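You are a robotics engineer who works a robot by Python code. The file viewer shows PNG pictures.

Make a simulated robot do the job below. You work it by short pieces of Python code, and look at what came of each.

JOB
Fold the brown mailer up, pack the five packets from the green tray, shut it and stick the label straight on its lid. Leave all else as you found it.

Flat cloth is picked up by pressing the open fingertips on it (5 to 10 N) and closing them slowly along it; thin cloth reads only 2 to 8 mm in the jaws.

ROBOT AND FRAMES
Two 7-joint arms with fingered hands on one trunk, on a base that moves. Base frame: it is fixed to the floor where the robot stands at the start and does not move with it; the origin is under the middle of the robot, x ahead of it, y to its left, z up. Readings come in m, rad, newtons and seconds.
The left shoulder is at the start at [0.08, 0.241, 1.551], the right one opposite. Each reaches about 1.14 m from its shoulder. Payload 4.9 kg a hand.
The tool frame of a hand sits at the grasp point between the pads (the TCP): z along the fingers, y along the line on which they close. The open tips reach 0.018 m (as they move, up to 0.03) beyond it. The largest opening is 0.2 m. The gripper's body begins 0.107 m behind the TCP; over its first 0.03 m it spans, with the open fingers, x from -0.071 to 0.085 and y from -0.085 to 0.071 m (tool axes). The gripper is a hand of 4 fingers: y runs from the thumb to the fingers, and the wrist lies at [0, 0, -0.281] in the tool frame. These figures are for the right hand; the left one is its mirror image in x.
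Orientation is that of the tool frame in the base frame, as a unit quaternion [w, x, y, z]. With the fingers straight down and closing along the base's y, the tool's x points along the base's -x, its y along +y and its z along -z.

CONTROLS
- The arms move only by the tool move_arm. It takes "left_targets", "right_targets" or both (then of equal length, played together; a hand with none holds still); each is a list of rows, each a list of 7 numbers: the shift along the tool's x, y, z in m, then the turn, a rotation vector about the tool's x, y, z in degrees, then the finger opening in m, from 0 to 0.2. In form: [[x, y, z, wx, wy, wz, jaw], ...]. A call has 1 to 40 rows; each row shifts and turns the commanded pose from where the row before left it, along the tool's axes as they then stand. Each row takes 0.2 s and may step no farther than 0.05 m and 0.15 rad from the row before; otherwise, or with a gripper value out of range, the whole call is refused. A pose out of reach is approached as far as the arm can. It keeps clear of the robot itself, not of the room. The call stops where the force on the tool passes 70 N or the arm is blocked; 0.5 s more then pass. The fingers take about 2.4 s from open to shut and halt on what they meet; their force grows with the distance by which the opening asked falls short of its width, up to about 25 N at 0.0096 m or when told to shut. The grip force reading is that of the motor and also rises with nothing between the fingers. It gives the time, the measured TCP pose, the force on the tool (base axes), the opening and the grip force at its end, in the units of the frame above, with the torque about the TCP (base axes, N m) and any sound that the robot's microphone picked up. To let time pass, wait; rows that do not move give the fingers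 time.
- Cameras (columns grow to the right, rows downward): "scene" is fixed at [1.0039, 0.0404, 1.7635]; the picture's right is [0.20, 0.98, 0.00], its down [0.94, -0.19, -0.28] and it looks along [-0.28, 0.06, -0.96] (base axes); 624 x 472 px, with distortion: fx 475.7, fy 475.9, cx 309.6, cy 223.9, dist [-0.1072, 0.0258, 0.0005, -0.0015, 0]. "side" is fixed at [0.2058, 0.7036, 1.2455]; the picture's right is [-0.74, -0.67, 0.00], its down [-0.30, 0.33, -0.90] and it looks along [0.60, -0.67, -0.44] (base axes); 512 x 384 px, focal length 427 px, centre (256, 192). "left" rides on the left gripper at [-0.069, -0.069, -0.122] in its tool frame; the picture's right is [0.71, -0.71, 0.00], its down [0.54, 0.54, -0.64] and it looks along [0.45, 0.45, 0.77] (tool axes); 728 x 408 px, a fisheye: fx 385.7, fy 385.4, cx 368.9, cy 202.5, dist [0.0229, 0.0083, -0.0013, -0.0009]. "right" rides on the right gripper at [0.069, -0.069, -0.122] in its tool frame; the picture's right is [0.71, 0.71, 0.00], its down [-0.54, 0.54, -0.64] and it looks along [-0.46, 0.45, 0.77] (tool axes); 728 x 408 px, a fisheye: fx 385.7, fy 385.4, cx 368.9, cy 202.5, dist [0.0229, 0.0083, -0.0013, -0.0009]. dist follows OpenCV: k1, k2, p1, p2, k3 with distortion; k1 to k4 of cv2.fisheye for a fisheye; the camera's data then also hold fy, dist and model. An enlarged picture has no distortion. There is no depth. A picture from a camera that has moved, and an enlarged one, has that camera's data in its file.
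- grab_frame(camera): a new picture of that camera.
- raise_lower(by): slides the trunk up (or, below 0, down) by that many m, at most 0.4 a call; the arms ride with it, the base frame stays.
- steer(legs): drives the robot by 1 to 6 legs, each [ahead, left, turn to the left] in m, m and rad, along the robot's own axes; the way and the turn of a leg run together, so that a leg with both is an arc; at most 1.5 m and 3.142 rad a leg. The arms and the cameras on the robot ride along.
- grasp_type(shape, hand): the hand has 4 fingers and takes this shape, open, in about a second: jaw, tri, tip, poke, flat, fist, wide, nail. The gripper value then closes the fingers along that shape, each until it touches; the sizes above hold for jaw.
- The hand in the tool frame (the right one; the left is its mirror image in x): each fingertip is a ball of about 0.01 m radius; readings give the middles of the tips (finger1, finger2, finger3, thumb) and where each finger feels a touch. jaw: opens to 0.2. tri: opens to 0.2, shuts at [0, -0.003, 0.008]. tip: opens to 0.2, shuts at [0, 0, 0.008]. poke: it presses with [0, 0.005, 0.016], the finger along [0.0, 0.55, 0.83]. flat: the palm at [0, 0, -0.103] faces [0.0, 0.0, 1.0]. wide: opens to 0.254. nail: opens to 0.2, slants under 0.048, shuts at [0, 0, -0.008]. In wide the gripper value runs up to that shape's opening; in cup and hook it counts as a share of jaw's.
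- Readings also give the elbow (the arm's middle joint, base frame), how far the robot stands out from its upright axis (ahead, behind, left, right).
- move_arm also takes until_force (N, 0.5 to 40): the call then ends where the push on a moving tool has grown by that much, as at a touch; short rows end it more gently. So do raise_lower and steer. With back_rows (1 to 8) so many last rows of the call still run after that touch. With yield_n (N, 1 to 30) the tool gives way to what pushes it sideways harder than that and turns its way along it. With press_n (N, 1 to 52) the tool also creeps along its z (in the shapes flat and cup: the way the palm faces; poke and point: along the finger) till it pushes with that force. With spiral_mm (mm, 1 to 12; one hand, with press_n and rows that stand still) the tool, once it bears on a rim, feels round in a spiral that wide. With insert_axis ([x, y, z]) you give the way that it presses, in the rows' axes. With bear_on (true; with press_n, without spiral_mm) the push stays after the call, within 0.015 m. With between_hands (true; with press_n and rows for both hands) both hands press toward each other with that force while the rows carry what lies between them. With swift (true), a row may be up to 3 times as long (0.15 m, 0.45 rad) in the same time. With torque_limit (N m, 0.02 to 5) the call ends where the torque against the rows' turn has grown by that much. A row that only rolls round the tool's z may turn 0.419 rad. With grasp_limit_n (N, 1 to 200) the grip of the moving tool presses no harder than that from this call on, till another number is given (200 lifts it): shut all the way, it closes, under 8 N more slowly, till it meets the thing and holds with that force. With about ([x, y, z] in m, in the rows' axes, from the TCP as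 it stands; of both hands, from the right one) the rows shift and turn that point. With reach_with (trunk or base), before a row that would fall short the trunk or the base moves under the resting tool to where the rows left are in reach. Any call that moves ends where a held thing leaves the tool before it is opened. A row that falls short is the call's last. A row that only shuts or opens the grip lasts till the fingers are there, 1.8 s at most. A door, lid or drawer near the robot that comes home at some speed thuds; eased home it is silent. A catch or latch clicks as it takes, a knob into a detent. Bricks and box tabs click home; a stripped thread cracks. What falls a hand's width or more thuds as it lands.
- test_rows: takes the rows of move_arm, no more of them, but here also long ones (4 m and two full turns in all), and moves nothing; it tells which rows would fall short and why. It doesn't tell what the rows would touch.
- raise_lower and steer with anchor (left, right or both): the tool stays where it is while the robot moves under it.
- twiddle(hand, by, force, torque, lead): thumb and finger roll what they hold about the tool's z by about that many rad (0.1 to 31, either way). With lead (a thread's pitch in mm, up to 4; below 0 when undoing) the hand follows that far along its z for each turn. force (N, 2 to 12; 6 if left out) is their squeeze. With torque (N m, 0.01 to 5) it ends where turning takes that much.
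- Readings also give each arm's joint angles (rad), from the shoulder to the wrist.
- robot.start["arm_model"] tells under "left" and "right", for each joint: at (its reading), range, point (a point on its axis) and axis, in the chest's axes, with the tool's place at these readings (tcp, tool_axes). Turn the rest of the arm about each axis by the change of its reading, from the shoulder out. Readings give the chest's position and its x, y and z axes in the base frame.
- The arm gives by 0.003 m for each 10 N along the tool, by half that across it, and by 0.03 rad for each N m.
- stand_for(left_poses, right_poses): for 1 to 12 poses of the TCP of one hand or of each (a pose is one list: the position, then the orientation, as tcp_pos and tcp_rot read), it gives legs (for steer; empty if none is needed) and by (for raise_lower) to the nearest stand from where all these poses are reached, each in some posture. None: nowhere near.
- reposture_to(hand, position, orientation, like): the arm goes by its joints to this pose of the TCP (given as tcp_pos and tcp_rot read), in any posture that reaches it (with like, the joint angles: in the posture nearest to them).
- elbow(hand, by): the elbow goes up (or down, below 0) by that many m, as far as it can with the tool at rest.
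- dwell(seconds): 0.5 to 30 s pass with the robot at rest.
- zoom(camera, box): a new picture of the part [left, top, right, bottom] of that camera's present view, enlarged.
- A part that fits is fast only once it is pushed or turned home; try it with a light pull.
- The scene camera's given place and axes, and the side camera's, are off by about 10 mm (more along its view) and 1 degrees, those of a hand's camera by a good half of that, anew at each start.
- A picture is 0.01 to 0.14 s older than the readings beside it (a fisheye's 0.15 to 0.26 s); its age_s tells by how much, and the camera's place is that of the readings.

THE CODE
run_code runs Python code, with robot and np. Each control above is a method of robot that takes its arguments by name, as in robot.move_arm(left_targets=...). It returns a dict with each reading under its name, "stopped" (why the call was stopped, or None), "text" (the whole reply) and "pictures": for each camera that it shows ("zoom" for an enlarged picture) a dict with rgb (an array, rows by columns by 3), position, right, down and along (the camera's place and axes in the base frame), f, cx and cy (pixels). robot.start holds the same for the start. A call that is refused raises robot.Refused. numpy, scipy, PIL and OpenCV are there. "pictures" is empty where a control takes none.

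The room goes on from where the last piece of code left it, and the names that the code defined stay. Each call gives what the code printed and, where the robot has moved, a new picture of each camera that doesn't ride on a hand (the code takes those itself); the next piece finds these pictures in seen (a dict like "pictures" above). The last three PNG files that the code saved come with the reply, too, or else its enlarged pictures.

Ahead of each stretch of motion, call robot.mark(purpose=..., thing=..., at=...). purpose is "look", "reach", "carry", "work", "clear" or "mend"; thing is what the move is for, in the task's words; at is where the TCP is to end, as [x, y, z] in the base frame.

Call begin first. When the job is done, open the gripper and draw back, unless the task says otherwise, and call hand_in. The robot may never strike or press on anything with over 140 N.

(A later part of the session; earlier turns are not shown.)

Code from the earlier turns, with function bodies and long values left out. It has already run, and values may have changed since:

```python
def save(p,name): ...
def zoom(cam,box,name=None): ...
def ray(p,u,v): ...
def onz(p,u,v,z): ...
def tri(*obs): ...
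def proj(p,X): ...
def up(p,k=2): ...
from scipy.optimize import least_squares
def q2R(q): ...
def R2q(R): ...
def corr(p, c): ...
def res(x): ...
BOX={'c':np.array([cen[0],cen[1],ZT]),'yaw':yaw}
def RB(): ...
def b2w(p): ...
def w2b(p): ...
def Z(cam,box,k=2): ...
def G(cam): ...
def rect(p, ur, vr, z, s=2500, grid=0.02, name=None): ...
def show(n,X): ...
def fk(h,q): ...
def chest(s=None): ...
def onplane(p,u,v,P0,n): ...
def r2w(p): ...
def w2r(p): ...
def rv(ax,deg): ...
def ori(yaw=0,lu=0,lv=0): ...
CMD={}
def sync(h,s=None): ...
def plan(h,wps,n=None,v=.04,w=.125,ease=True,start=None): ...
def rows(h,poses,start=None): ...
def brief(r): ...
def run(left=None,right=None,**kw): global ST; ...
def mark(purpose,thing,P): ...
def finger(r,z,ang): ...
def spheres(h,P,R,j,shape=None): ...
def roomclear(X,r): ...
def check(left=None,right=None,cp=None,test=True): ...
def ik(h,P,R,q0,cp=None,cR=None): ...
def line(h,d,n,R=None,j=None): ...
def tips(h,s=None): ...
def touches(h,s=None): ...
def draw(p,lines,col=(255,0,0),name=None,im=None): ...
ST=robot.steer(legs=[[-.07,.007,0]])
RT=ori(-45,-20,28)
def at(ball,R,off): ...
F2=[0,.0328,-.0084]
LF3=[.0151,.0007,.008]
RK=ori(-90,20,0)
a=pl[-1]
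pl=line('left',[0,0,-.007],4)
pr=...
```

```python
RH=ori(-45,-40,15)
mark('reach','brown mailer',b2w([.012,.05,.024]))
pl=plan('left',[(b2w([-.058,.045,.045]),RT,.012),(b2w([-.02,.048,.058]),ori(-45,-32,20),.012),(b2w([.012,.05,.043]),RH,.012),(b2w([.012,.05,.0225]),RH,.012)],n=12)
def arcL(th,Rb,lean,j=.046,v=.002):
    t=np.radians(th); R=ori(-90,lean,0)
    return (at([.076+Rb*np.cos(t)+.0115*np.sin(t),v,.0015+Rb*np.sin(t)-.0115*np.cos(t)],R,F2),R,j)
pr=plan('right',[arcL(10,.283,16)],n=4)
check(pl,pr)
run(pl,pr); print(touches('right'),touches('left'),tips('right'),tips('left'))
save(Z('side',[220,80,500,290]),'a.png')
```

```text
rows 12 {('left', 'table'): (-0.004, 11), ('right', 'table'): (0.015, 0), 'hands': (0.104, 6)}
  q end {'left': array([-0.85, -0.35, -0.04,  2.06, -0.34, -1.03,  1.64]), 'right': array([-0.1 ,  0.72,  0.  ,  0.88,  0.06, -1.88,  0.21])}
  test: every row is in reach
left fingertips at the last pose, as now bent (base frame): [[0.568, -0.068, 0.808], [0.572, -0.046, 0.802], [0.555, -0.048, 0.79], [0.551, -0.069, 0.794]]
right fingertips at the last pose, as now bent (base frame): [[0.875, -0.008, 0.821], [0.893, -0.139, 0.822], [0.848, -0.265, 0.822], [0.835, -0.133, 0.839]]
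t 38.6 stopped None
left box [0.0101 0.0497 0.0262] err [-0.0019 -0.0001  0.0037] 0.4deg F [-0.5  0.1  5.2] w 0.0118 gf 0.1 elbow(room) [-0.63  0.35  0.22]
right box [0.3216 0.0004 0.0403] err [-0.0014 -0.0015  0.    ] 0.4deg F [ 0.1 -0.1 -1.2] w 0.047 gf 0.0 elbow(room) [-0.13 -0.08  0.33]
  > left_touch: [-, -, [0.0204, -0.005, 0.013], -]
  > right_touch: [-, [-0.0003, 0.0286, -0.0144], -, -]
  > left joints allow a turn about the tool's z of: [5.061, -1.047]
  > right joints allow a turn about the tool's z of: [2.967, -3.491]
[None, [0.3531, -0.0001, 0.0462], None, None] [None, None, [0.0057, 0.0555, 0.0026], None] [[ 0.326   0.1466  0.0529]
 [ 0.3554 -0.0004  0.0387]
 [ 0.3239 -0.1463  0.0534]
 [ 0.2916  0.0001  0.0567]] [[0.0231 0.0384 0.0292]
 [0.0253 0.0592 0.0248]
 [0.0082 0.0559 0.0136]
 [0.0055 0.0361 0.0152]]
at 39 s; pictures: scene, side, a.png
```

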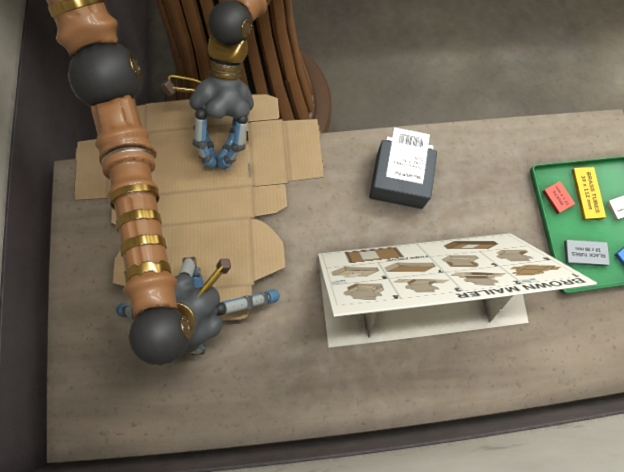

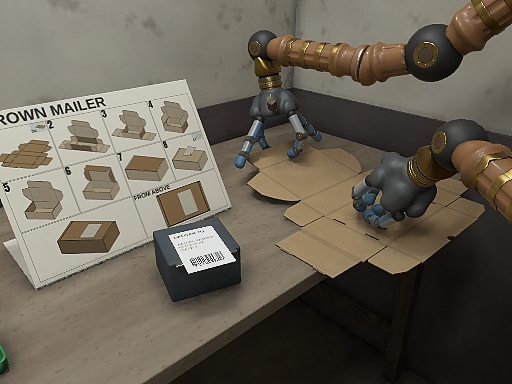

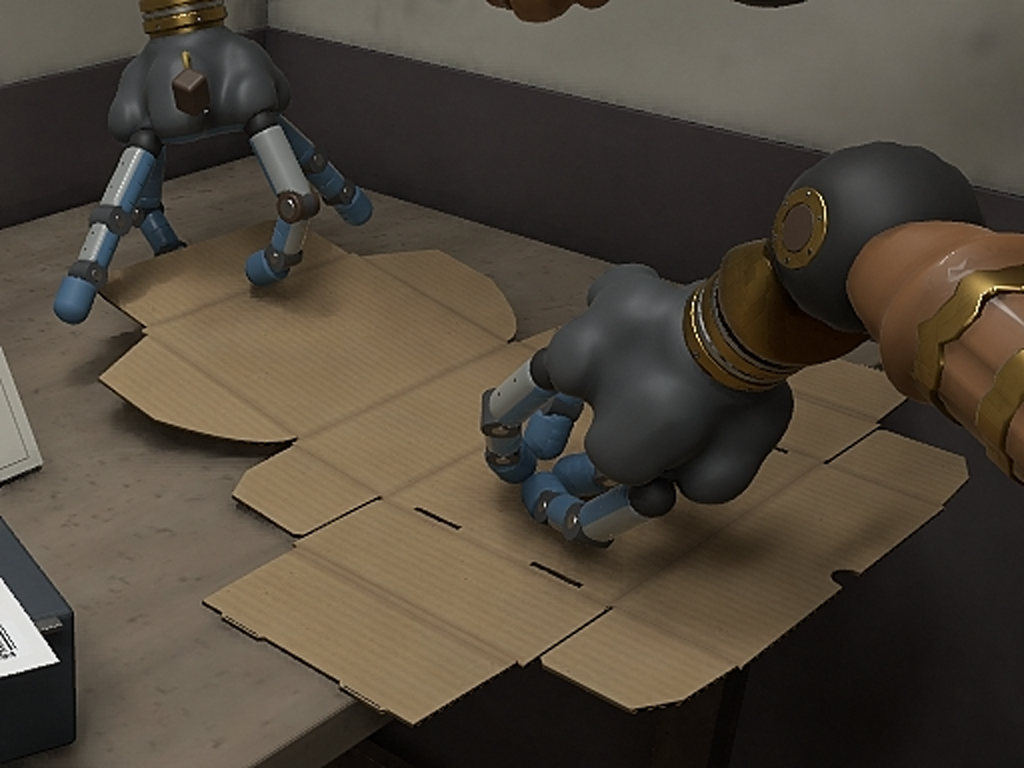

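```python
wp=[arcL(th,Rb,l) for th,Rb,l in[(15,.282,12),(22,.280,7),(30,.277,1),(38,.274,-5),(45,.272,-10)]]
pr=plan('right',wp,v=.022); pl=line('left',[0,0,-.0045],2)
check(pl,pr)
mark('work','brown mailer',pr[-1][0])
run(pl,pr); print(touches('right'),touches('left'),tips('right'),ST['right_torque'])
zd=Z('side',[220,40,500,290]); save(zd,'a.png'); zs=Z('scene',[60,70,340,330]); save(zs,'b.png')
```

```text
rows 9 {('left', 'table'): (-0.009, 1), 'hands': (0.081, 3)}
  q end {'left': array([-0.85, -0.36, -0.04,  2.05, -0.35, -1.02,  1.64]), 'right': array([ 0.45,  0.43, -0.79,  1.87,  0.25, -2.01,  0.55])}
  test: every row is in reach
left fingertips at the last pose, as now bent (base frame): [[0.568, -0.068, 0.803], [0.573, -0.047, 0.798], [0.556, -0.049, 0.787], [0.551, -0.069, 0.789]]
right fingertips at the last pose, as now bent (base frame): [[0.797, 0.018, 0.965], [0.815, -0.131, 0.966], [0.767, -0.273, 0.965], [0.751, -0.124, 0.954]]
t 41.1 stopped None
left box [0.0111 0.0505 0.027 ] err [-0.0008  0.0006  0.009 ] 0.5deg F [-1.2  1.1 16.4] w 0.012 gf 0.0 elbow(room) [-0.63  0.35  0.22]
right box [0.2447 0.0019 0.1727] err [-0.001  0.     0.001] 0.5deg F [ 1.  -0.5  0.2] w 0.0469 gf 0.1 elbow(room) [-0.28 -0.04  0.24]
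  > left_touch: [-, -, [0.0195, -0.0059, 0.0135], -]
  > right_touch: [-, [0.0002, 0.0273, -0.0141], -, -]
  > left joints allow a turn about the tool's z of: [5.061, -1.047]
  > right joints allow a turn about the tool's z of: [1.222, -2.967]
[None, [0.269, 0.002, 0.1915], None, None] [None, None, [0.007, 0.055, 0.0033], None] [[ 0.2431  0.1482  0.1848]
 [ 0.2749  0.0021  0.1858]
 [ 0.2407 -0.1447  0.1865]
 [ 0.2105  0.0017  0.174 ]] [0.0, 0.07, -0.02]
at 41 s; pictures: scene, side, a.png, b.png
```

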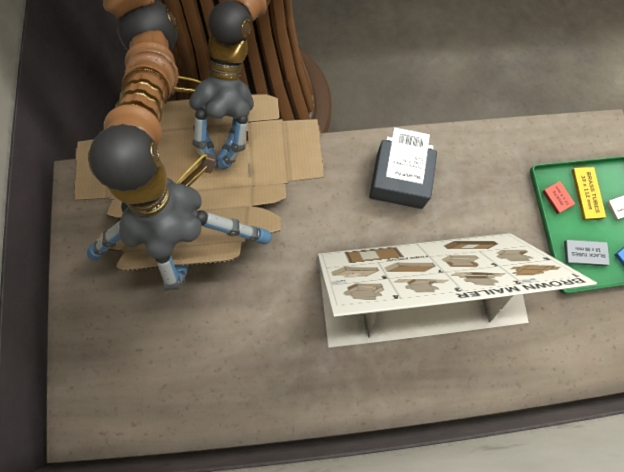

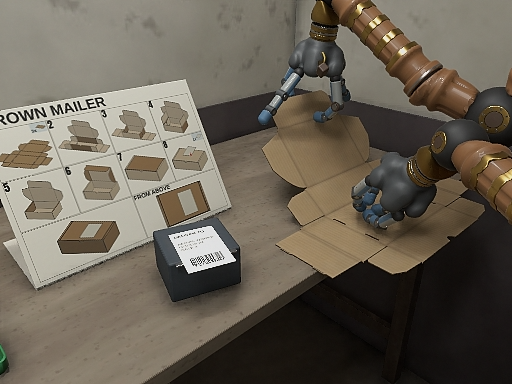

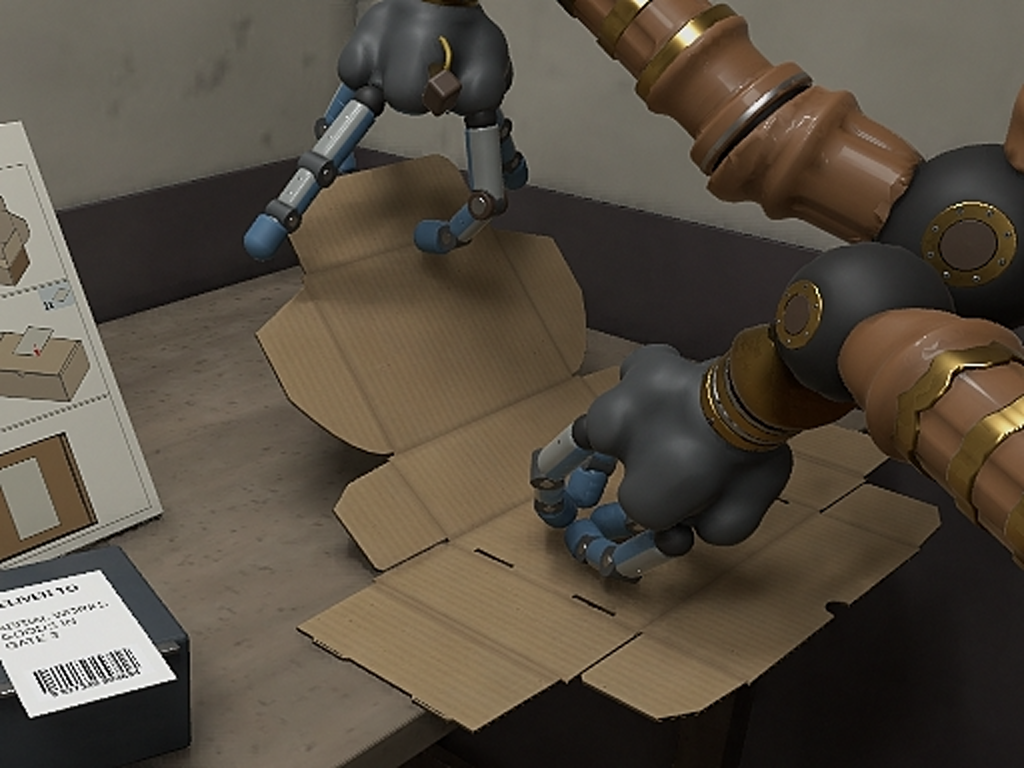

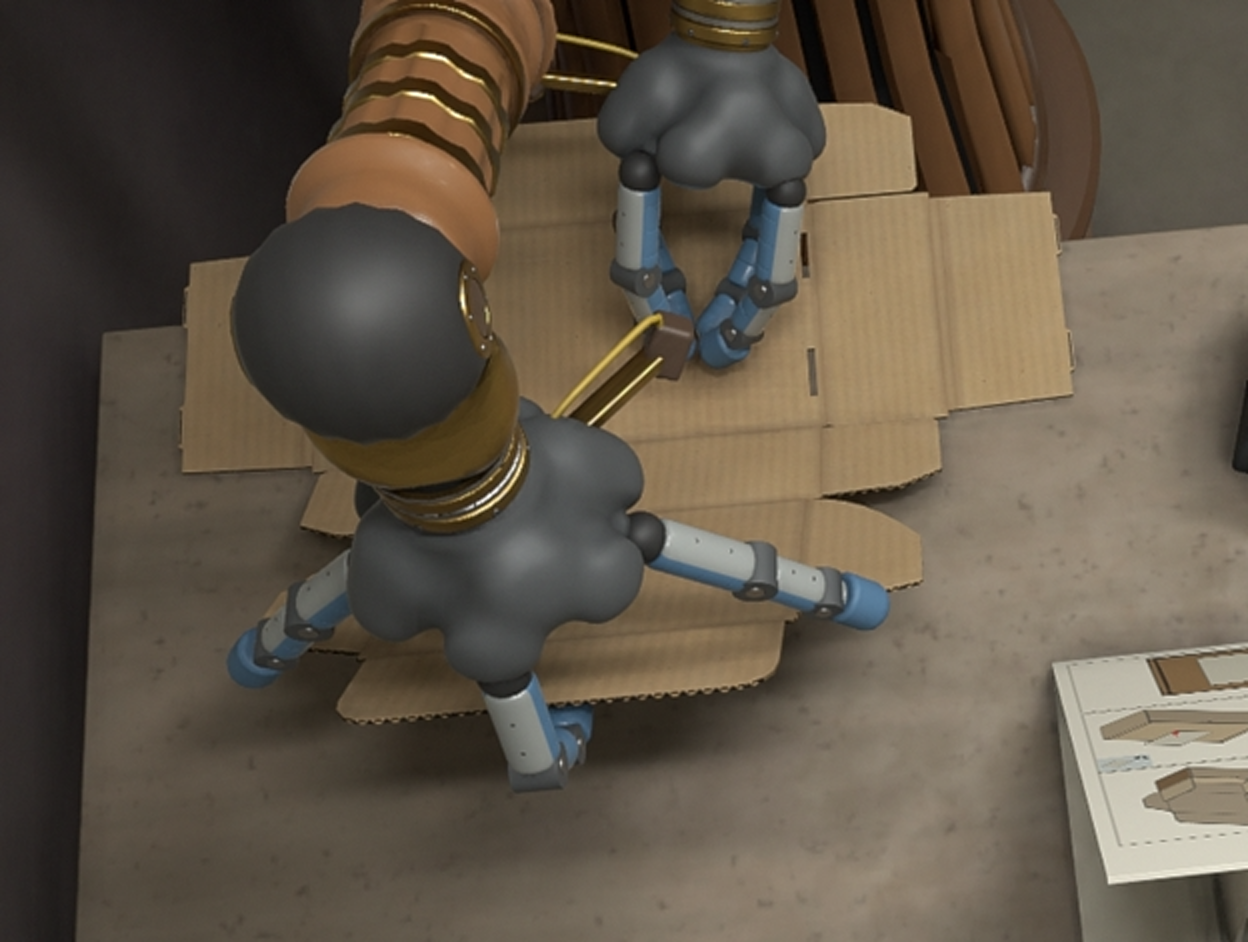

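```python
ANG=dict(back=0,lid=0,tuck=0,dL=0,dR=0,front=0,eFL=0,eFR=0,eBL=0,eBR=0,sL=0,mL=0,iL=0,sR=0,mR=0,iR=0)
HZ=.0015
def Hg(p,ax,deg):
    M=np.eye(4); R=rv(ax,deg); M[:3,:3]=R; p=np.array([*p,HZ]); M[:3,3]=p-R@p; return M
def frames(A):
    F={'base':np.eye(4)}
    F['back']=Hg([.076,0],[0,-1,0],A['back']); F['lid']=F['back']@Hg([.151,0],[0,-1,0],A['lid']); F['tuck']=F['lid']@Hg([.301,0],[0,-1,0],A['tuck'])
    F['front']=Hg([-.076,0],[0,1,0],A['front'])
    for s,k in((1,'L'),(-1,'R')):
        F['d'+k]=F['lid']@Hg([0,s*.110],[s,0,0],A['d'+k]); F['eB'+k]=F['back']@Hg([0,s*.118],[s,0,0],A['eB'+k]); F['eF'+k]=F['front']@Hg([0,s*.118],[s,0,0],A['eF'+k])
        F['s'+k]=Hg([0,s*.121],[s,0,0],A['s'+k]); F['m'+k]=F['s'+k]@Hg([0,s*.1965],[s,0,0],A['m'+k]); F['i'+k]=F['m'+k]@Hg([0,s*.2035],[s,0,0],A['i'+k])
    return F
POLY={'base':[(-.076,-.12),(.076,-.12),(.076,.12),(-.076,.12)],'back':[(.076,-.118),(.151,-.118),(.151,.118),(.076,.118)],'front':[(-.076,-.118),(-.151,-.118),(-.151,.118),(-.076,.118)],
'lid':[(.151,-.11),(.301,-.11),(.301,.11),(.151,.11)],'tuck':[(.301,-.105),(.352,-.105),(.365,-.099),(.37,-.086),(.37,.086),(.365,.099),(.352,.105),(.301,.105)]}
for s,k in((1,'L'),(-1,'R')):
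    POLY['d'+k]=[(u,s*v) for u,v in[(.154,.11),(.157,.124),(.167,.14),(.187,.157),(.217,.176),(.271,.176),(.295,.11)]]
    POLY['eB'+k]=[(u,s*v) for u,v in[(.0795,.118),(.0795,.186),(.083,.19),(.133,.19),(.146,.166),(.149,.118)]]
    POLY['eF'+k]=[(-u,v) for u,v in POLY['eB'+k]]
    POLY['s'+k]=[(u,s*v) for u,v in[(-.0775,.121),(-.0775,.1965),(.0775,.1965),(.0775,.121)]]
    POLY['m'+k]=[(u,s*v) for u,v in[(-.074,.1965),(-.074,.2035),(.074,.2035),(.074,.1965)]]
    POLY['i'+k]=[(u,s*v) for u,v in[(-.074,.2035),(-.07,.276),(.07,.276),(.074,.2035)]]
def pt(panel,u,v,A=None,z=.003): return (frames(A or ANG)[panel]@[u,v,z,1])[:3]
def wire(A=None):
    F=frames(A or ANG); L=[[(F[k]@[u,v,.003,1])[:3] for u,v in P_+P_[:1]] for k,P_ in POLY.items()]
    for s in(1,-1):
        for t in(1,-1): L.append([[t*.025,s*.1143,.003],[t*.056,s*.1143,.003]])
    return L
def fit(obs,names,pose=False,apply=True):
    "obs: (picture,panel,u,v,px,py)"
    c0=BOX['c'].copy(); y0=BOX['yaw']
    def f(x):
        A=dict(ANG); A.update(zip(names,x))
        if pose: BOX['c']=c0+[x[-3]/1000,x[-2]/1000,0]; BOX['yaw']=y0+np.radians(x[-1])
        return np.concatenate([proj(p,b2w(pt(pn,u,v,A)))[0]-[a,b] for p,pn,u,v,a,b in obs])
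    o=least_squares(f,[ANG[n] for n in names]+([0,0,0] if pose else []),diff_step=None,x_scale=1.); r=f(o.x)
    print(dict(zip(names,np.round(o.x,1))),'pose',np.round(o.x[-3:],1) if pose else '','res',np.round(r,0))
    if apply: ANG.update(zip(names,map(float,o.x)))
    else: BOX['c']=c0; BOX['yaw']=y0
fit([(zd,'eBL',.133,.19,335,511),(zd,'lid',.153,.11,392,455),(zd,'dL',.271,.176,257,334),(zd,'lid',.301,.11,303,288),(zd,'dR',.271,-.176,553,237),(zd,'tuck',.365,-.099,447,157),
(zs,'eBL',.133,.19,941,467),(zs,'dL',.271,.176,922,583),(zs,'tuck',.365,.099,774,676),(zs,'tuck',.365,-.099,340,715),(zs,'eBR',.133,-.19,302,525)],['back','lid','tuck'])
draw(zd,wire(),name='a.png'); draw(zs,wire(),name='b.png')
```

```text
{'back': np.float64(34.6), 'lid': np.float64(12.9), 'tuck': np.float64(7.6)} pose  res [ -2.  -0.   2.  -1.  -4.  -1.  -3. -11.  -5.   0.  -1.  -3.   1.   1.   2.   0. -11.  -1.  -1.   3.  -1.   6.]
at 41 s; pictures: a.png, b.png
```

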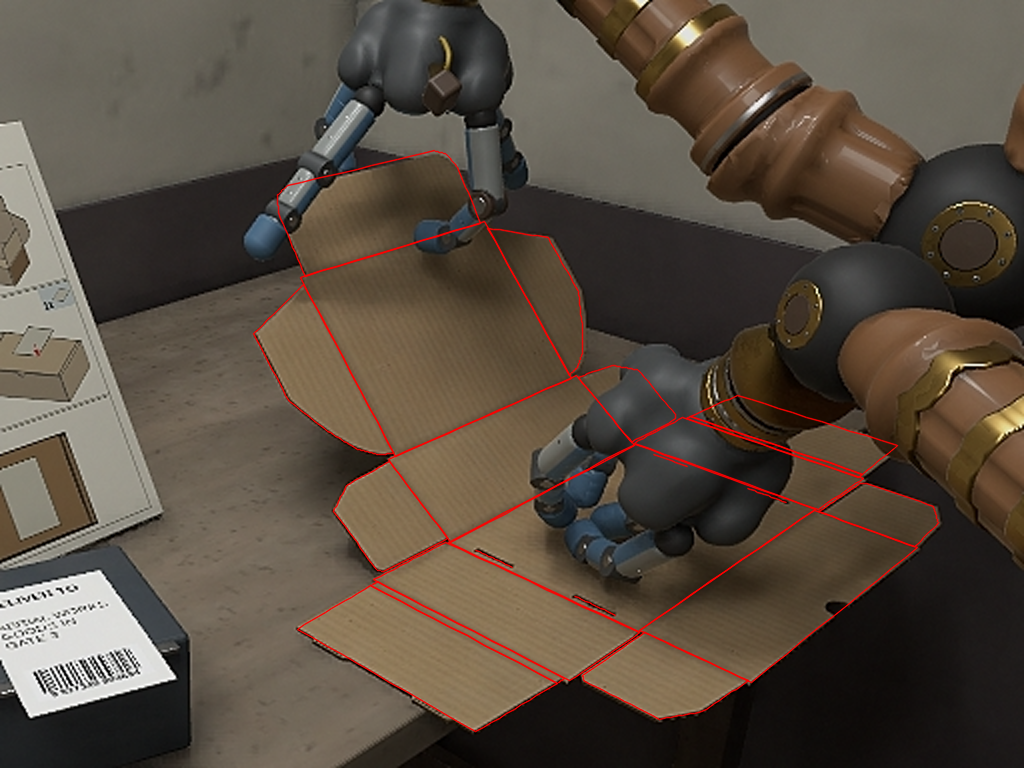

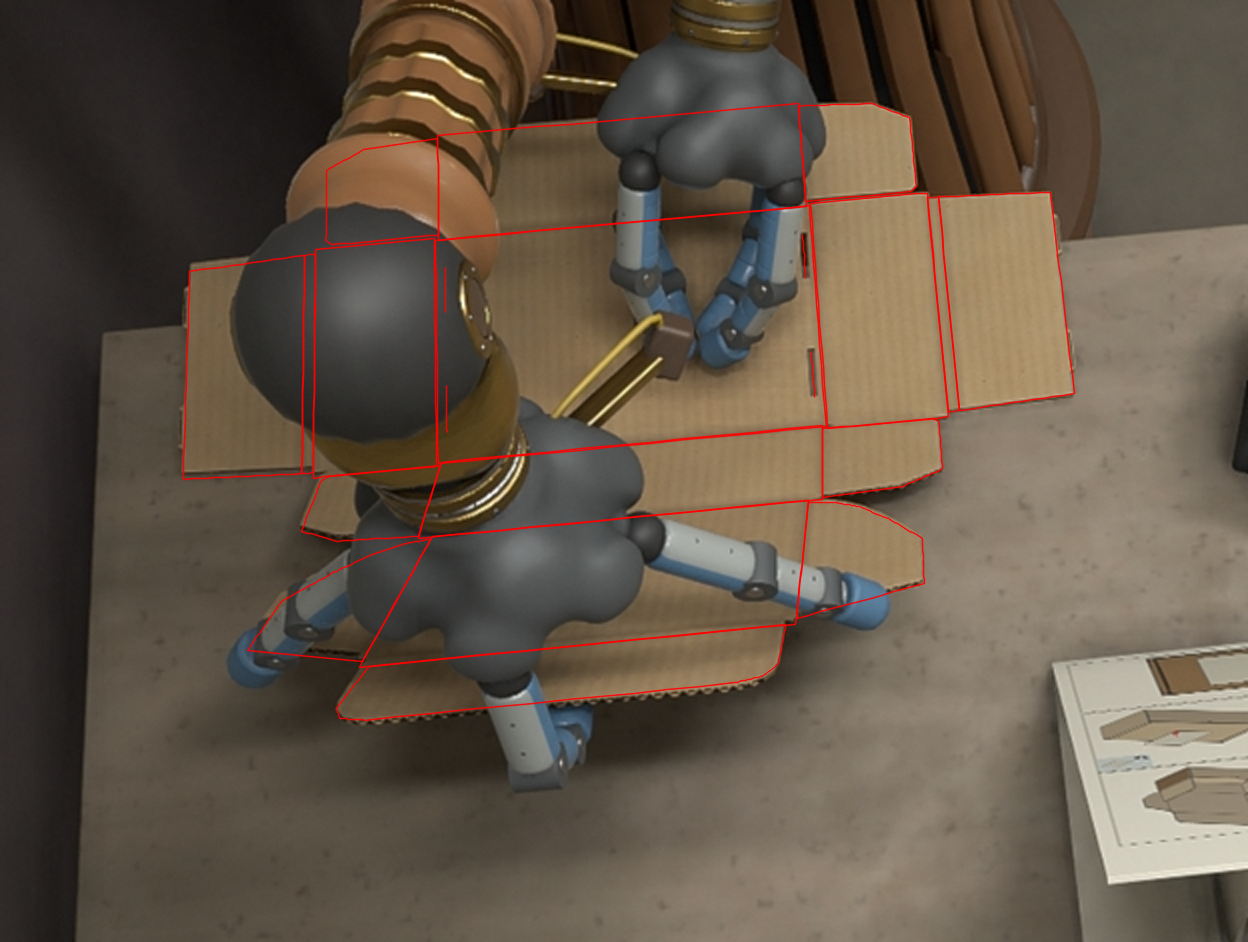

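```python
mark('work','brown mailer',CMD['right'][0])
ST=robot.raise_lower(by=.2,anchor='both'); brief(ST); print(ST['chest position'],ST['right_joint angles'],ST['left_joint angles'],touches('right'),touches('left'))
```

```text
t 44.8 stopped None
left box [0.0124 0.0489 0.0285] err [ 0.0003 -0.0011  0.0105] 0.7deg F [-3.6  0.2 21.3] w 0.0117 gf 0.2 elbow(room) [-0.59  0.33  0.41]
right box [0.2442 0.0017 0.1723] err [-0.0015 -0.0002  0.0006] 0.5deg F [ 1.5  0.2 -0.2] w 0.0469 gf 0.1 elbow(room) [-0.34 -0.07  0.41]
  > left_touch: [-, -, [0.022, -0.0055, 0.0142], -]
  > right_touch: [-, [-0.0003, 0.0268, -0.014], -, -]
[0.1262, 0.0225, 1.6265] [-0.665, 0.22, 0.586, 1.562, -0.155, -1.569, 0.175] [-0.304, -0.312, -0.38, 1.518, -0.464, -0.515, 1.623] [None, [0.2681, 0.0012, 0.1908], None, None] [None, None, [0.0078, 0.055, 0.0029], None]
at 45 s; pictures: scene, side
```

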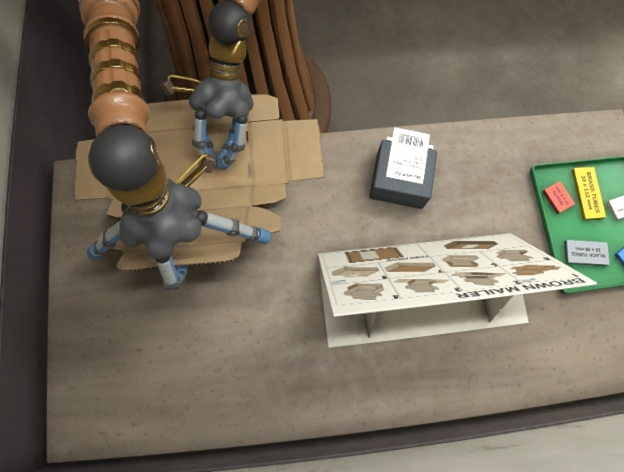

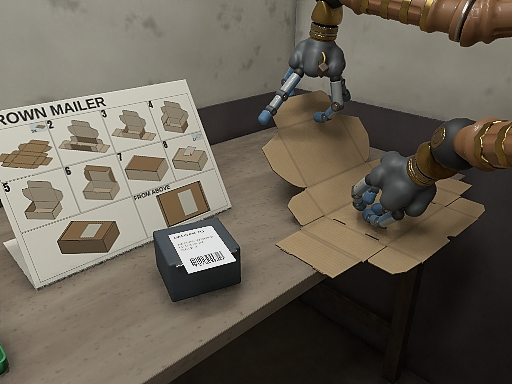

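```python
wp=[arcL(th,Rb,l) for th,Rb,l in[(55,.271,-11),(65,.270,-12),(75,.270,-13),(85,.270,-14),(95,.269,-15),(105,.268,-16),(117,.268,-17)]]
pr=plan('right',wp,v=.028)
check(None,pr)
mark('work','brown mailer',pr[-1][0])
run(None,pr); print(touches('right'),touches('left'),tips('right'))
ANG.update(back=106,lid=14,tuck=5)
zd=Z('side',[250,0,510,290]); draw(zd,wire(),name='a.png'); zs=Z('scene',[50,0,340,260]); draw(zs,wire(),name='b.png')
```

```text
rows 14 {('left', 'table'): (-0.009, 0), ('right', 'wall'): (0.036, 13), 'hands': (0.032, 13)}
  q end {'left': array([-0.88, -0.26, -0.02,  1.48, -0.54, -0.59,  1.93]), 'right': array([-0.5 , -0.5 , -0.06,  2.32, -0.21, -1.58,  0.63])}
  test: every row is in reach
right fingertips at the last pose, as now bent (base frame): [[0.487, 0.05, 1.019], [0.505, -0.098, 1.025], [0.457, -0.24, 1.02], [0.442, -0.092, 1.005]]
t 48.5 stopped stopped in row 14 (right hand): the arm was blocked (forearm on something outside); the commanded pose is now the measured one
left box [0.0144 0.0439 0.0359] err [ 0.0018 -0.0063  0.0179] 1.0deg F [-3.3 -0.6 15.9] w 0.0127 gf 0.0 elbow(room) [-0.59  0.34  0.41]
right box [-0.0492  0.0071  0.2388] err [0. 0. 0.] 0.0deg F [0.5 0.3 0.4] w 0.0483 gf 0.1 elbow(room) [-0.54 -0.28  0.43]
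  > left_touch: [-, -, [0.0315, -0.0053, 0.0158], -]
  > right_touch: [-, [0.0005, 0.0236, -0.0064], -, -]
  > right joints allow a turn about the tool's z of: [1.92, -0.349]
  > the right forearm leant on something, up to 61 N
  > hardest press of base, trunk or arm so far: 55 N
  > stops so far: 1
  > stopped in row 14 (right hand): the arm was blocked (forearm on something outside); the commanded pose is now the measured one
[None, [-0.0285, 0.0074, 0.2518], None, None] [None, None, [0.0066, 0.0556, 0.0032], None] [[-0.0524  0.1533  0.2515]
 [-0.0196  0.0072  0.256 ]
 [-0.0544 -0.1397  0.2513]
 [-0.0833  0.0068  0.2362]]
at 49 s; hardest press of base, trunk or arm so far: 55 N; pictures: scene, side, a.png, b.png
```

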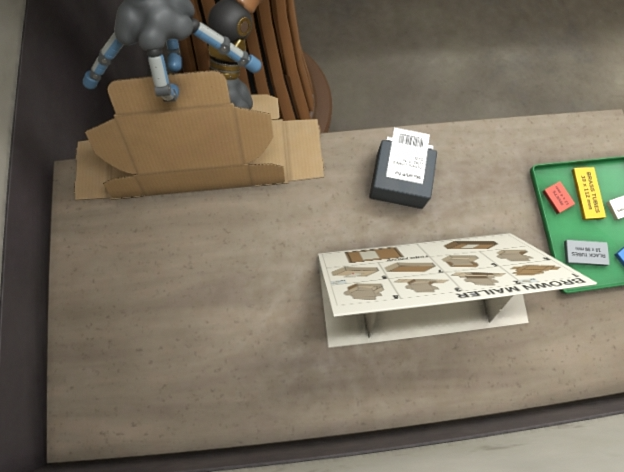

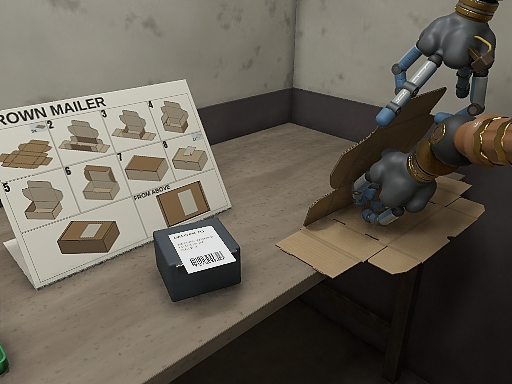

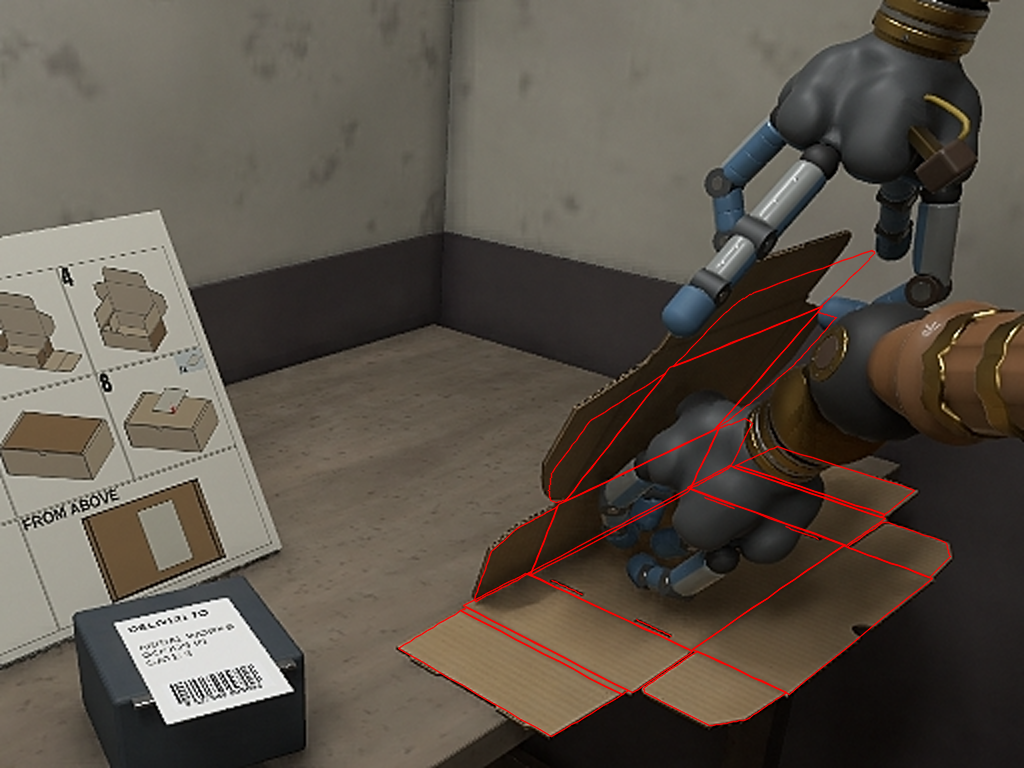

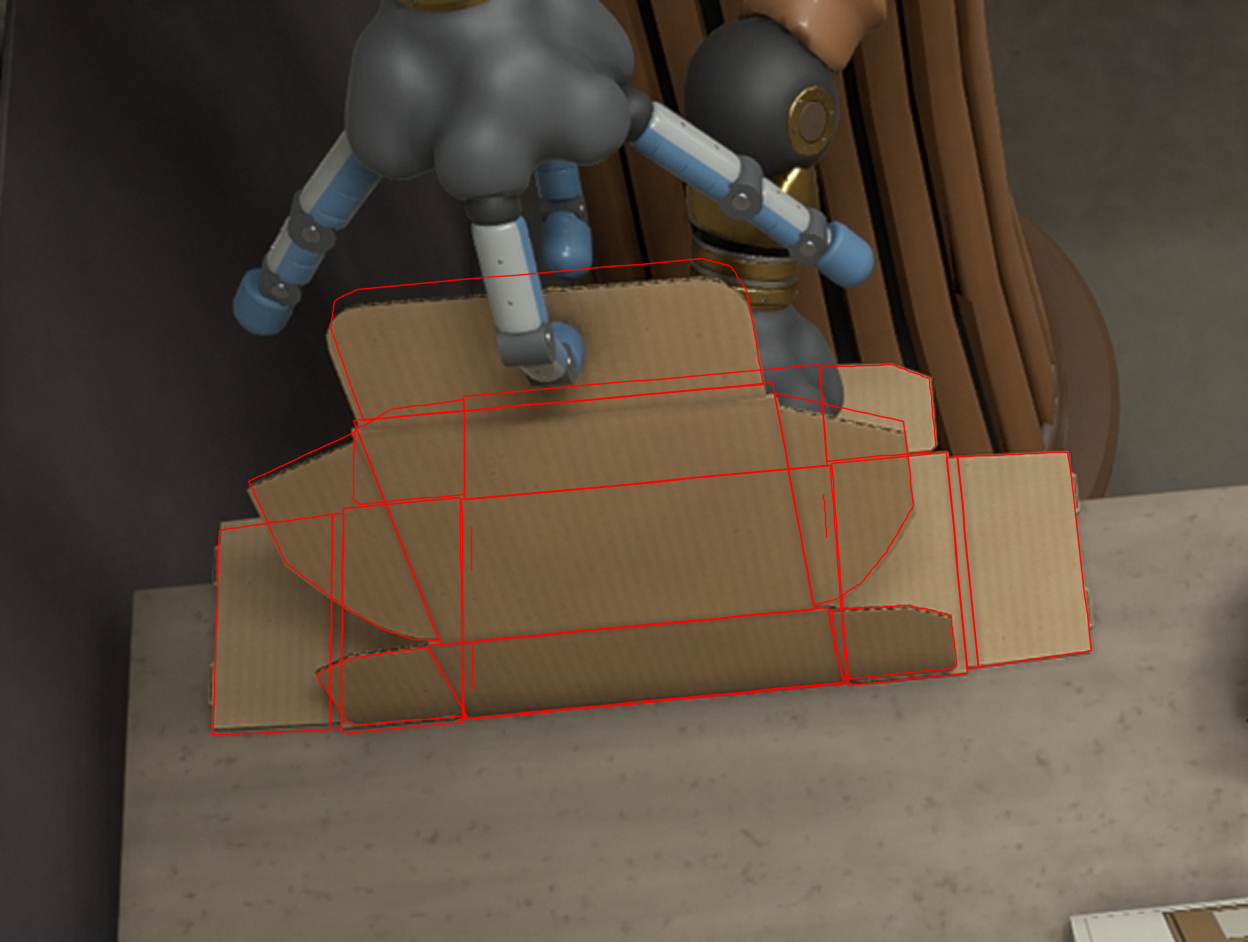

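```python
mark('mend','brown mailer',CMD['right'][0])
ST=robot.steer(legs=[[-.09,.09,0]],anchor='both'); brief(ST); print(ST['robot x, y, heading'],ST['chest position'],ST['right_joint angles'],ST['left_joint angles'],touches('right'),touches('left'))
```

```text
t 51.6 stopped None
left box [0.0124 0.0482 0.0308] err [ 0.0002 -0.0018  0.0128] 0.9deg F [-2.1  1.6  6.3] w 0.0118 gf 0.1 elbow(room) [-0.56  0.38  0.4 ]
right box [-0.0488  0.0084  0.2391] err [0.0006 0.0013 0.0003] 0.1deg F [-0.  -0.5 -0.1] w 0.0465 gf 0.1 elbow(room) [-0.61 -0.17  0.42]
  > left_touch: [-, -, [0.0245, -0.0051, 0.015], -]
  > right_touch: [-, [0.0003, 0.0239, -0.0052], -, -]
  > the right forearm leant on something, up to 9 N
  > hardest press of base, trunk or arm so far: 55 N
  > stops so far: 1
[0.0333, 0.1085, 0.003] [0.0367, 0.1113, 1.6291] [-0.745, -0.372, 0.44, 2.227, 0.031, -1.62, 0.464] [-0.309, 0.007, -0.571, 1.25, -0.506, -0.602, 1.881] [None, [-0.0274, 0.0086, 0.251], None, None] [None, None, [0.0075, 0.056, 0.0031], None]
at 52 s; hardest press of base, trunk or arm so far: 55 N; pictures: scene, side
```

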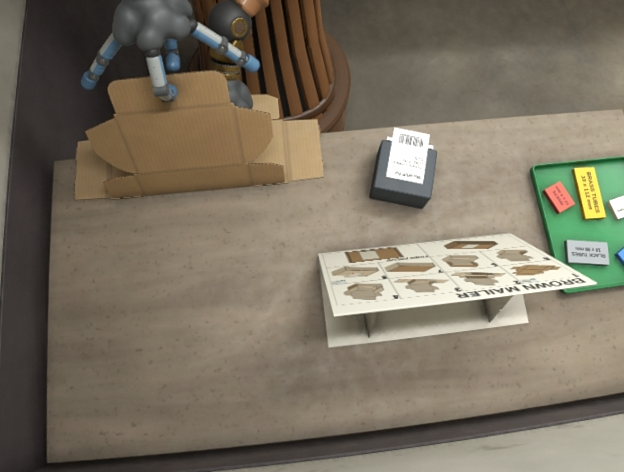

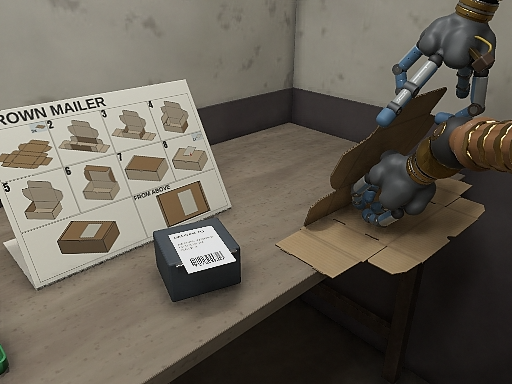

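```python
sync('left')
wp=[arcL(th,Rb,l) for th,Rb,l in[(105,.27,-16),(96,.272,-15),(87,.275,-14)]]
pr=plan('right',wp,v=.028)
mark('work','brown mailer',pr[-1][0])
run(None,pr); print(touches('right'),touches('left'),tips('right'))
ANG.update(back=90,lid=0,tuck=0)
zd=Z('side',[250,0,510,290]); draw(zd,wire(),name='a.png'); zs=Z('scene',[50,0,340,260]); draw(zs,wire(),name='b.png')
```

```text
t 53.3 stopped None
left box [0.0124 0.0477 0.0311] err [ 0.     -0.0005  0.0003] 0.2deg F [ 0.1 -0.1  0.2] w 0.0117 gf 0.0 elbow(room) [-0.56  0.38  0.4 ]
right box [0.0734 0.0035 0.2587] err [ 0.0015  0.0014 -0.0007] 0.3deg F [ 0.1  0.4 -0.5] w 0.0471 gf 0.1 elbow(room) [-0.51 -0.07  0.4 ]
  > right joints allow a turn about the tool's z of: [2.793, -3.142]
  > hardest press of base, trunk or arm so far: 55 N
  > stops so far: 1
None None [[ 0.0695  0.1498  0.2714]
 [ 0.1043  0.0039  0.2736]
 [ 0.0701 -0.1432  0.2715]
 [ 0.0392  0.003   0.2578]]
at 53 s; hardest press of base, trunk or arm so far: 55 N; pictures: scene, side, a.png, b.png
```

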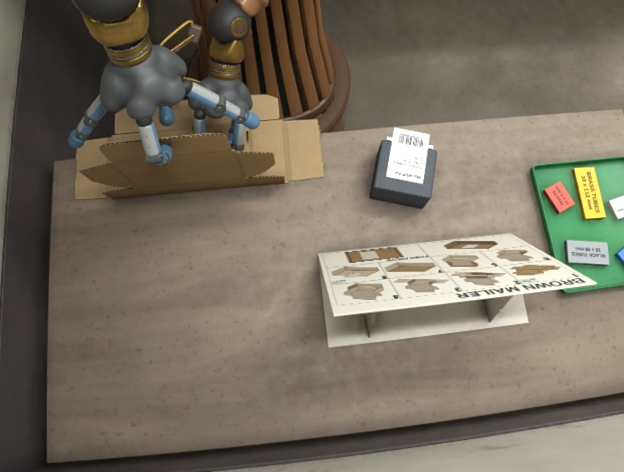

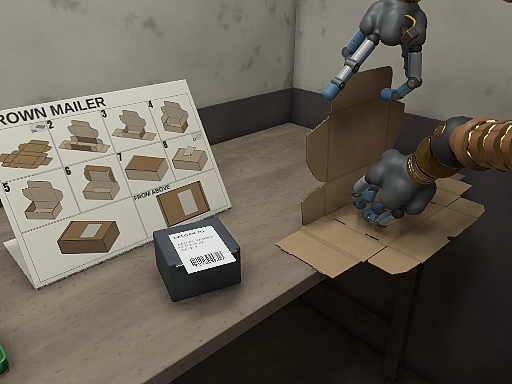

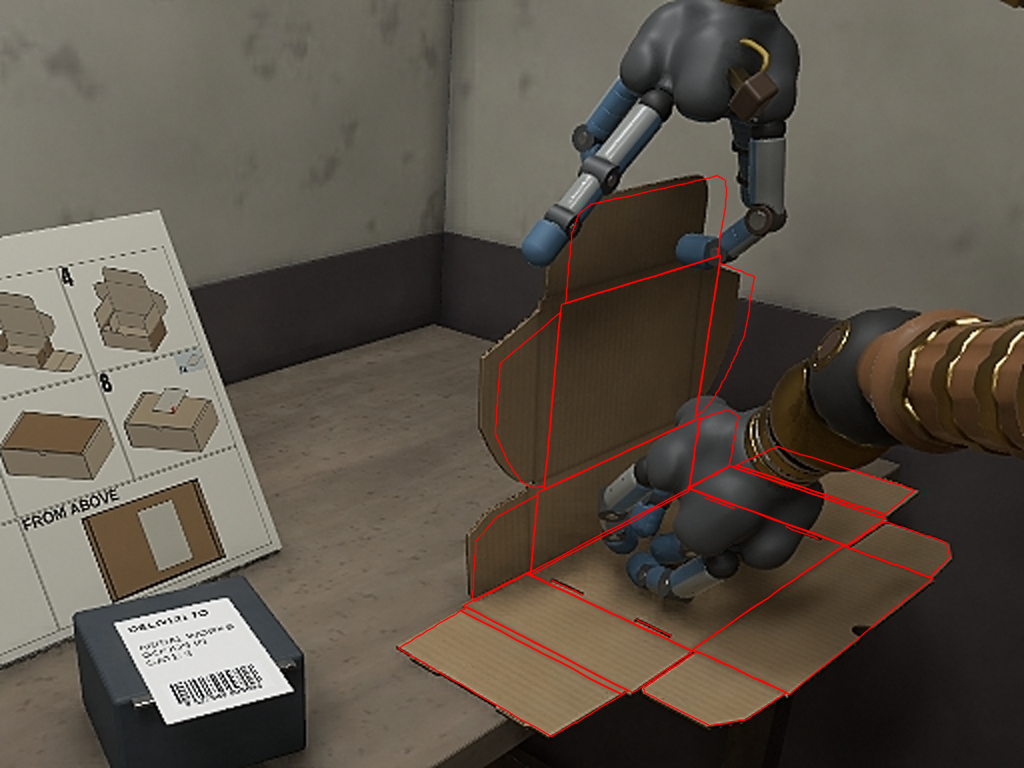

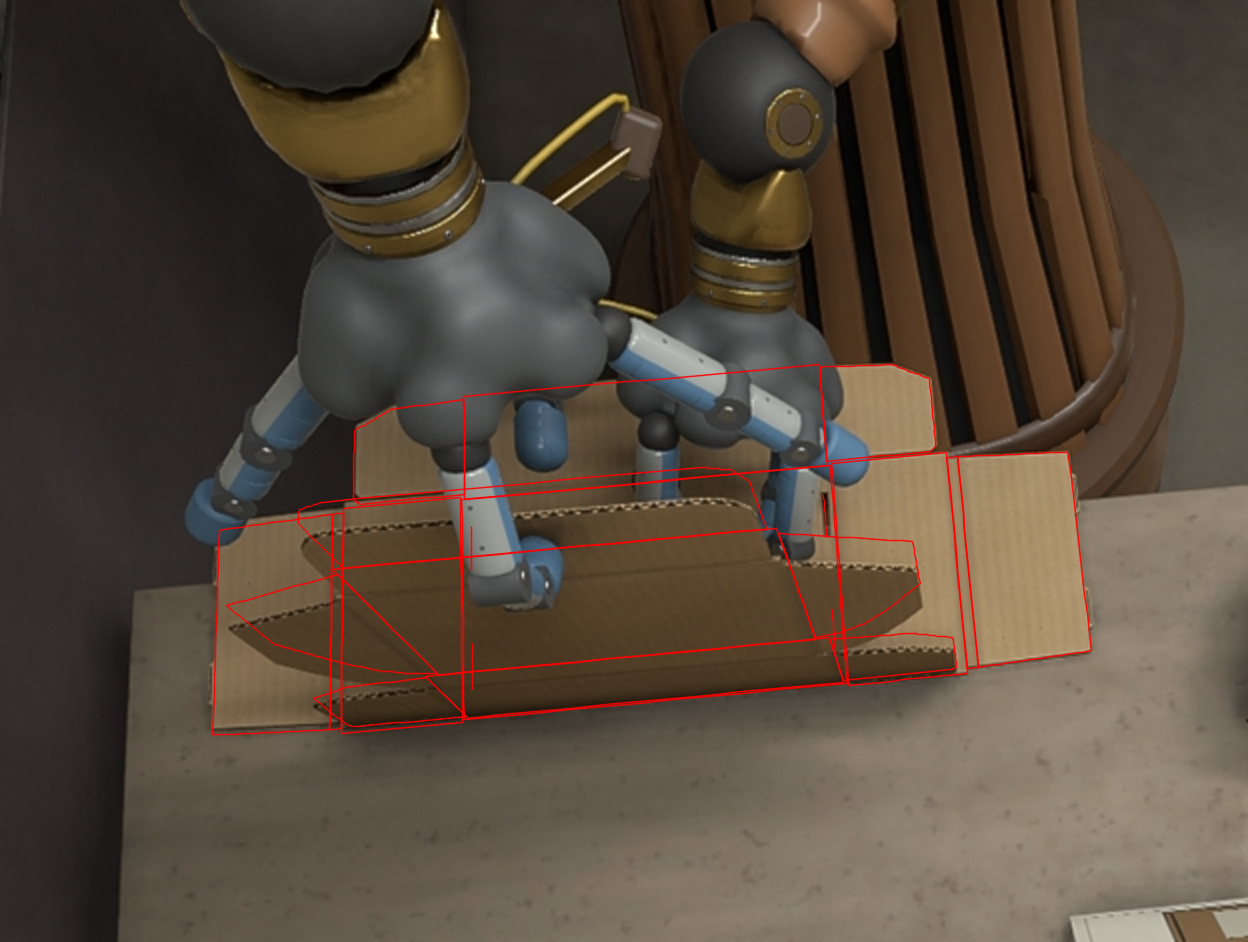

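```python
fit([(zd,'eBL',.133,.19,468,533),(zd,'dL',.271,.176,481,358),(zd,'dL',.217,.176,479,426),(zd,'dR',.271,-.176,739,272),(zd,'tuck',.365,-.099,704,177),
(zs,'eBL',.133,.19,954,648),(zs,'dL',.271,.176,917,568),(zs,'dR',.271,-.176,230,626),(zs,'eBR',.133,-.19,315,706),(zs,'tuck',.37,-.086,322,533),(zs,'tuck',.37,.086,712,498)],['back','lid','tuck'])
print(pt('tuck',.35,0,z=0))
zz=Z('scene',[125,115,200,175]); draw(zz,wire(),name='a.png')
zz=Z('right',[200,50,560,350],1); draw(zz,wire(),name='b.png')
```

```text
{'back': np.float64(83.2), 'lid': np.float64(4.2), 'tuck': np.float64(2.3)} pose  res [ 1.  5.  3.  1.  3.  3.  0.  2.  4.  1. -1. -0. -2. -1. -4.  5. -2.  3.  1.  1. -9.  1.]
[0.0933 0.     0.2748]
at 53 s; hardest press of base, trunk or arm so far: 55 N; pictures: a.png, b.png
```

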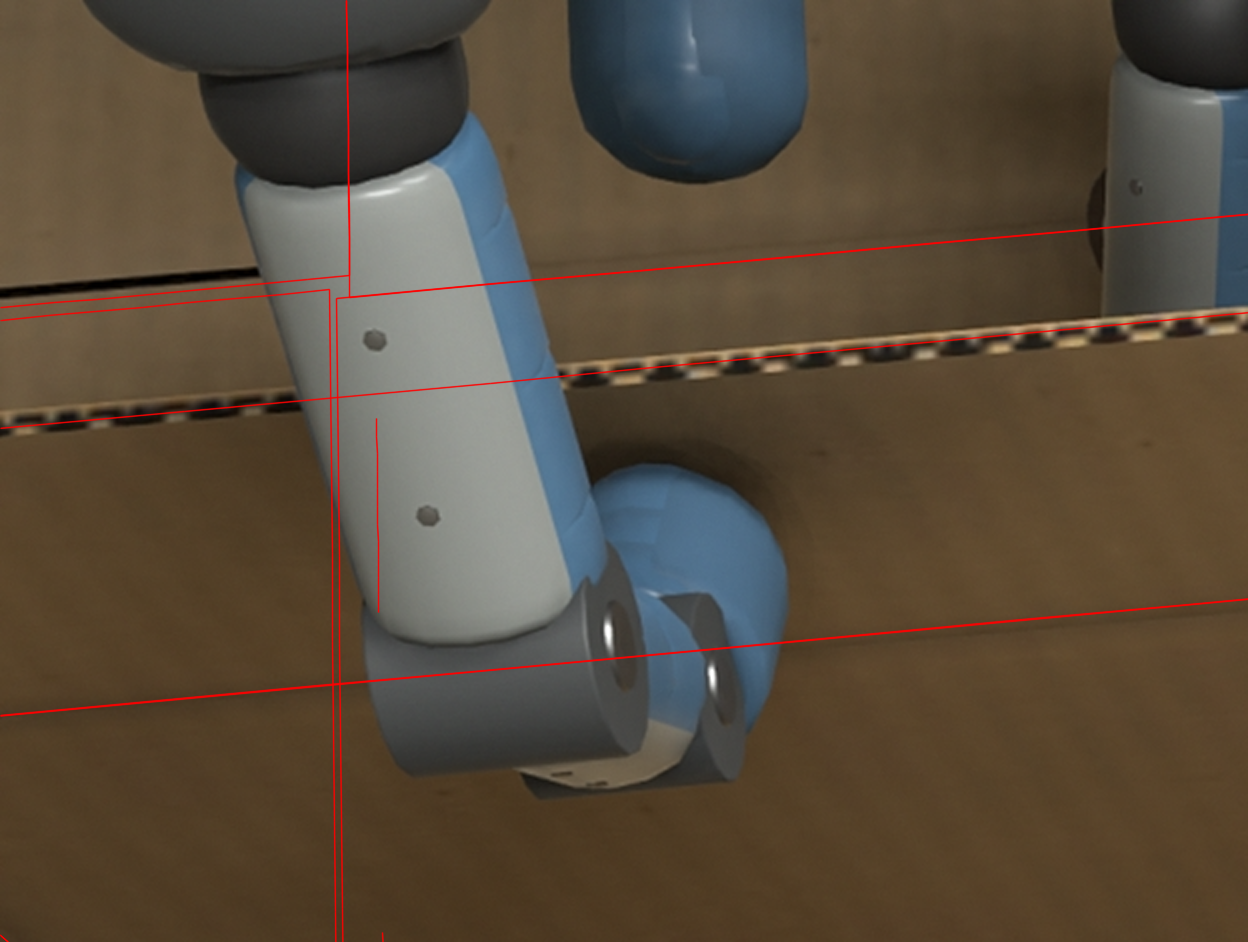

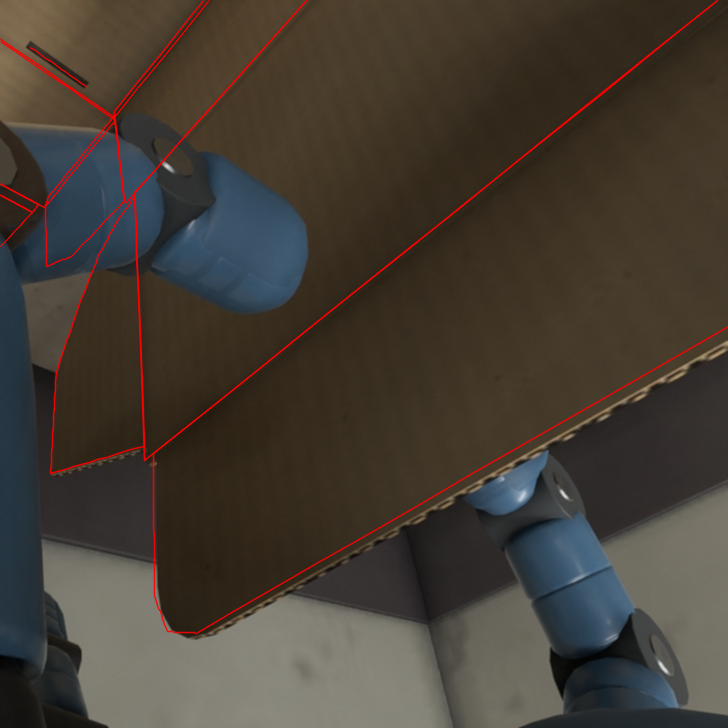

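```python
pr=plan('right',[arcL(78.5,.277,-13)],n=3)
mark('work','brown mailer',pr[-1][0])
run(None,pr); print(touches('right'),touches('left'),tips('right'))
zd=Z('side',[250,0,510,290]); draw(zd,wire(),name='a.png'); zs=Z('scene',[50,0,340,260]); draw(zs,wire(),name='b.png')
```

```text
t 55.1 stopped None
left box [0.0142 0.0477 0.0324] err [ 0.0018 -0.0007  0.0016] 0.2deg F [0.1 0.4 0.6] w 0.0121 gf 0.1 elbow(room) [-0.56  0.38  0.4 ]
right box [0.1126 0.0041 0.2526] err [ 0.0004  0.002  -0.0025] 0.4deg F [ 0.3 -0.3  0.6] w 0.0471 gf 0.0 elbow(room) [-0.47 -0.04  0.41]
  > right joints allow a turn about the tool's z of: [2.967, -3.142]
  > hardest press of base, trunk or arm so far: 55 N
  > stops so far: 1
None None [[ 0.1086  0.1504  0.2648]
 [ 0.1438  0.0046  0.2669]
 [ 0.1099 -0.1426  0.2661]
 [ 0.0784  0.0034  0.2522]]
at 55 s; hardest press of base, trunk or arm so far: 55 N; pictures: scene, side, a.png, b.png
```

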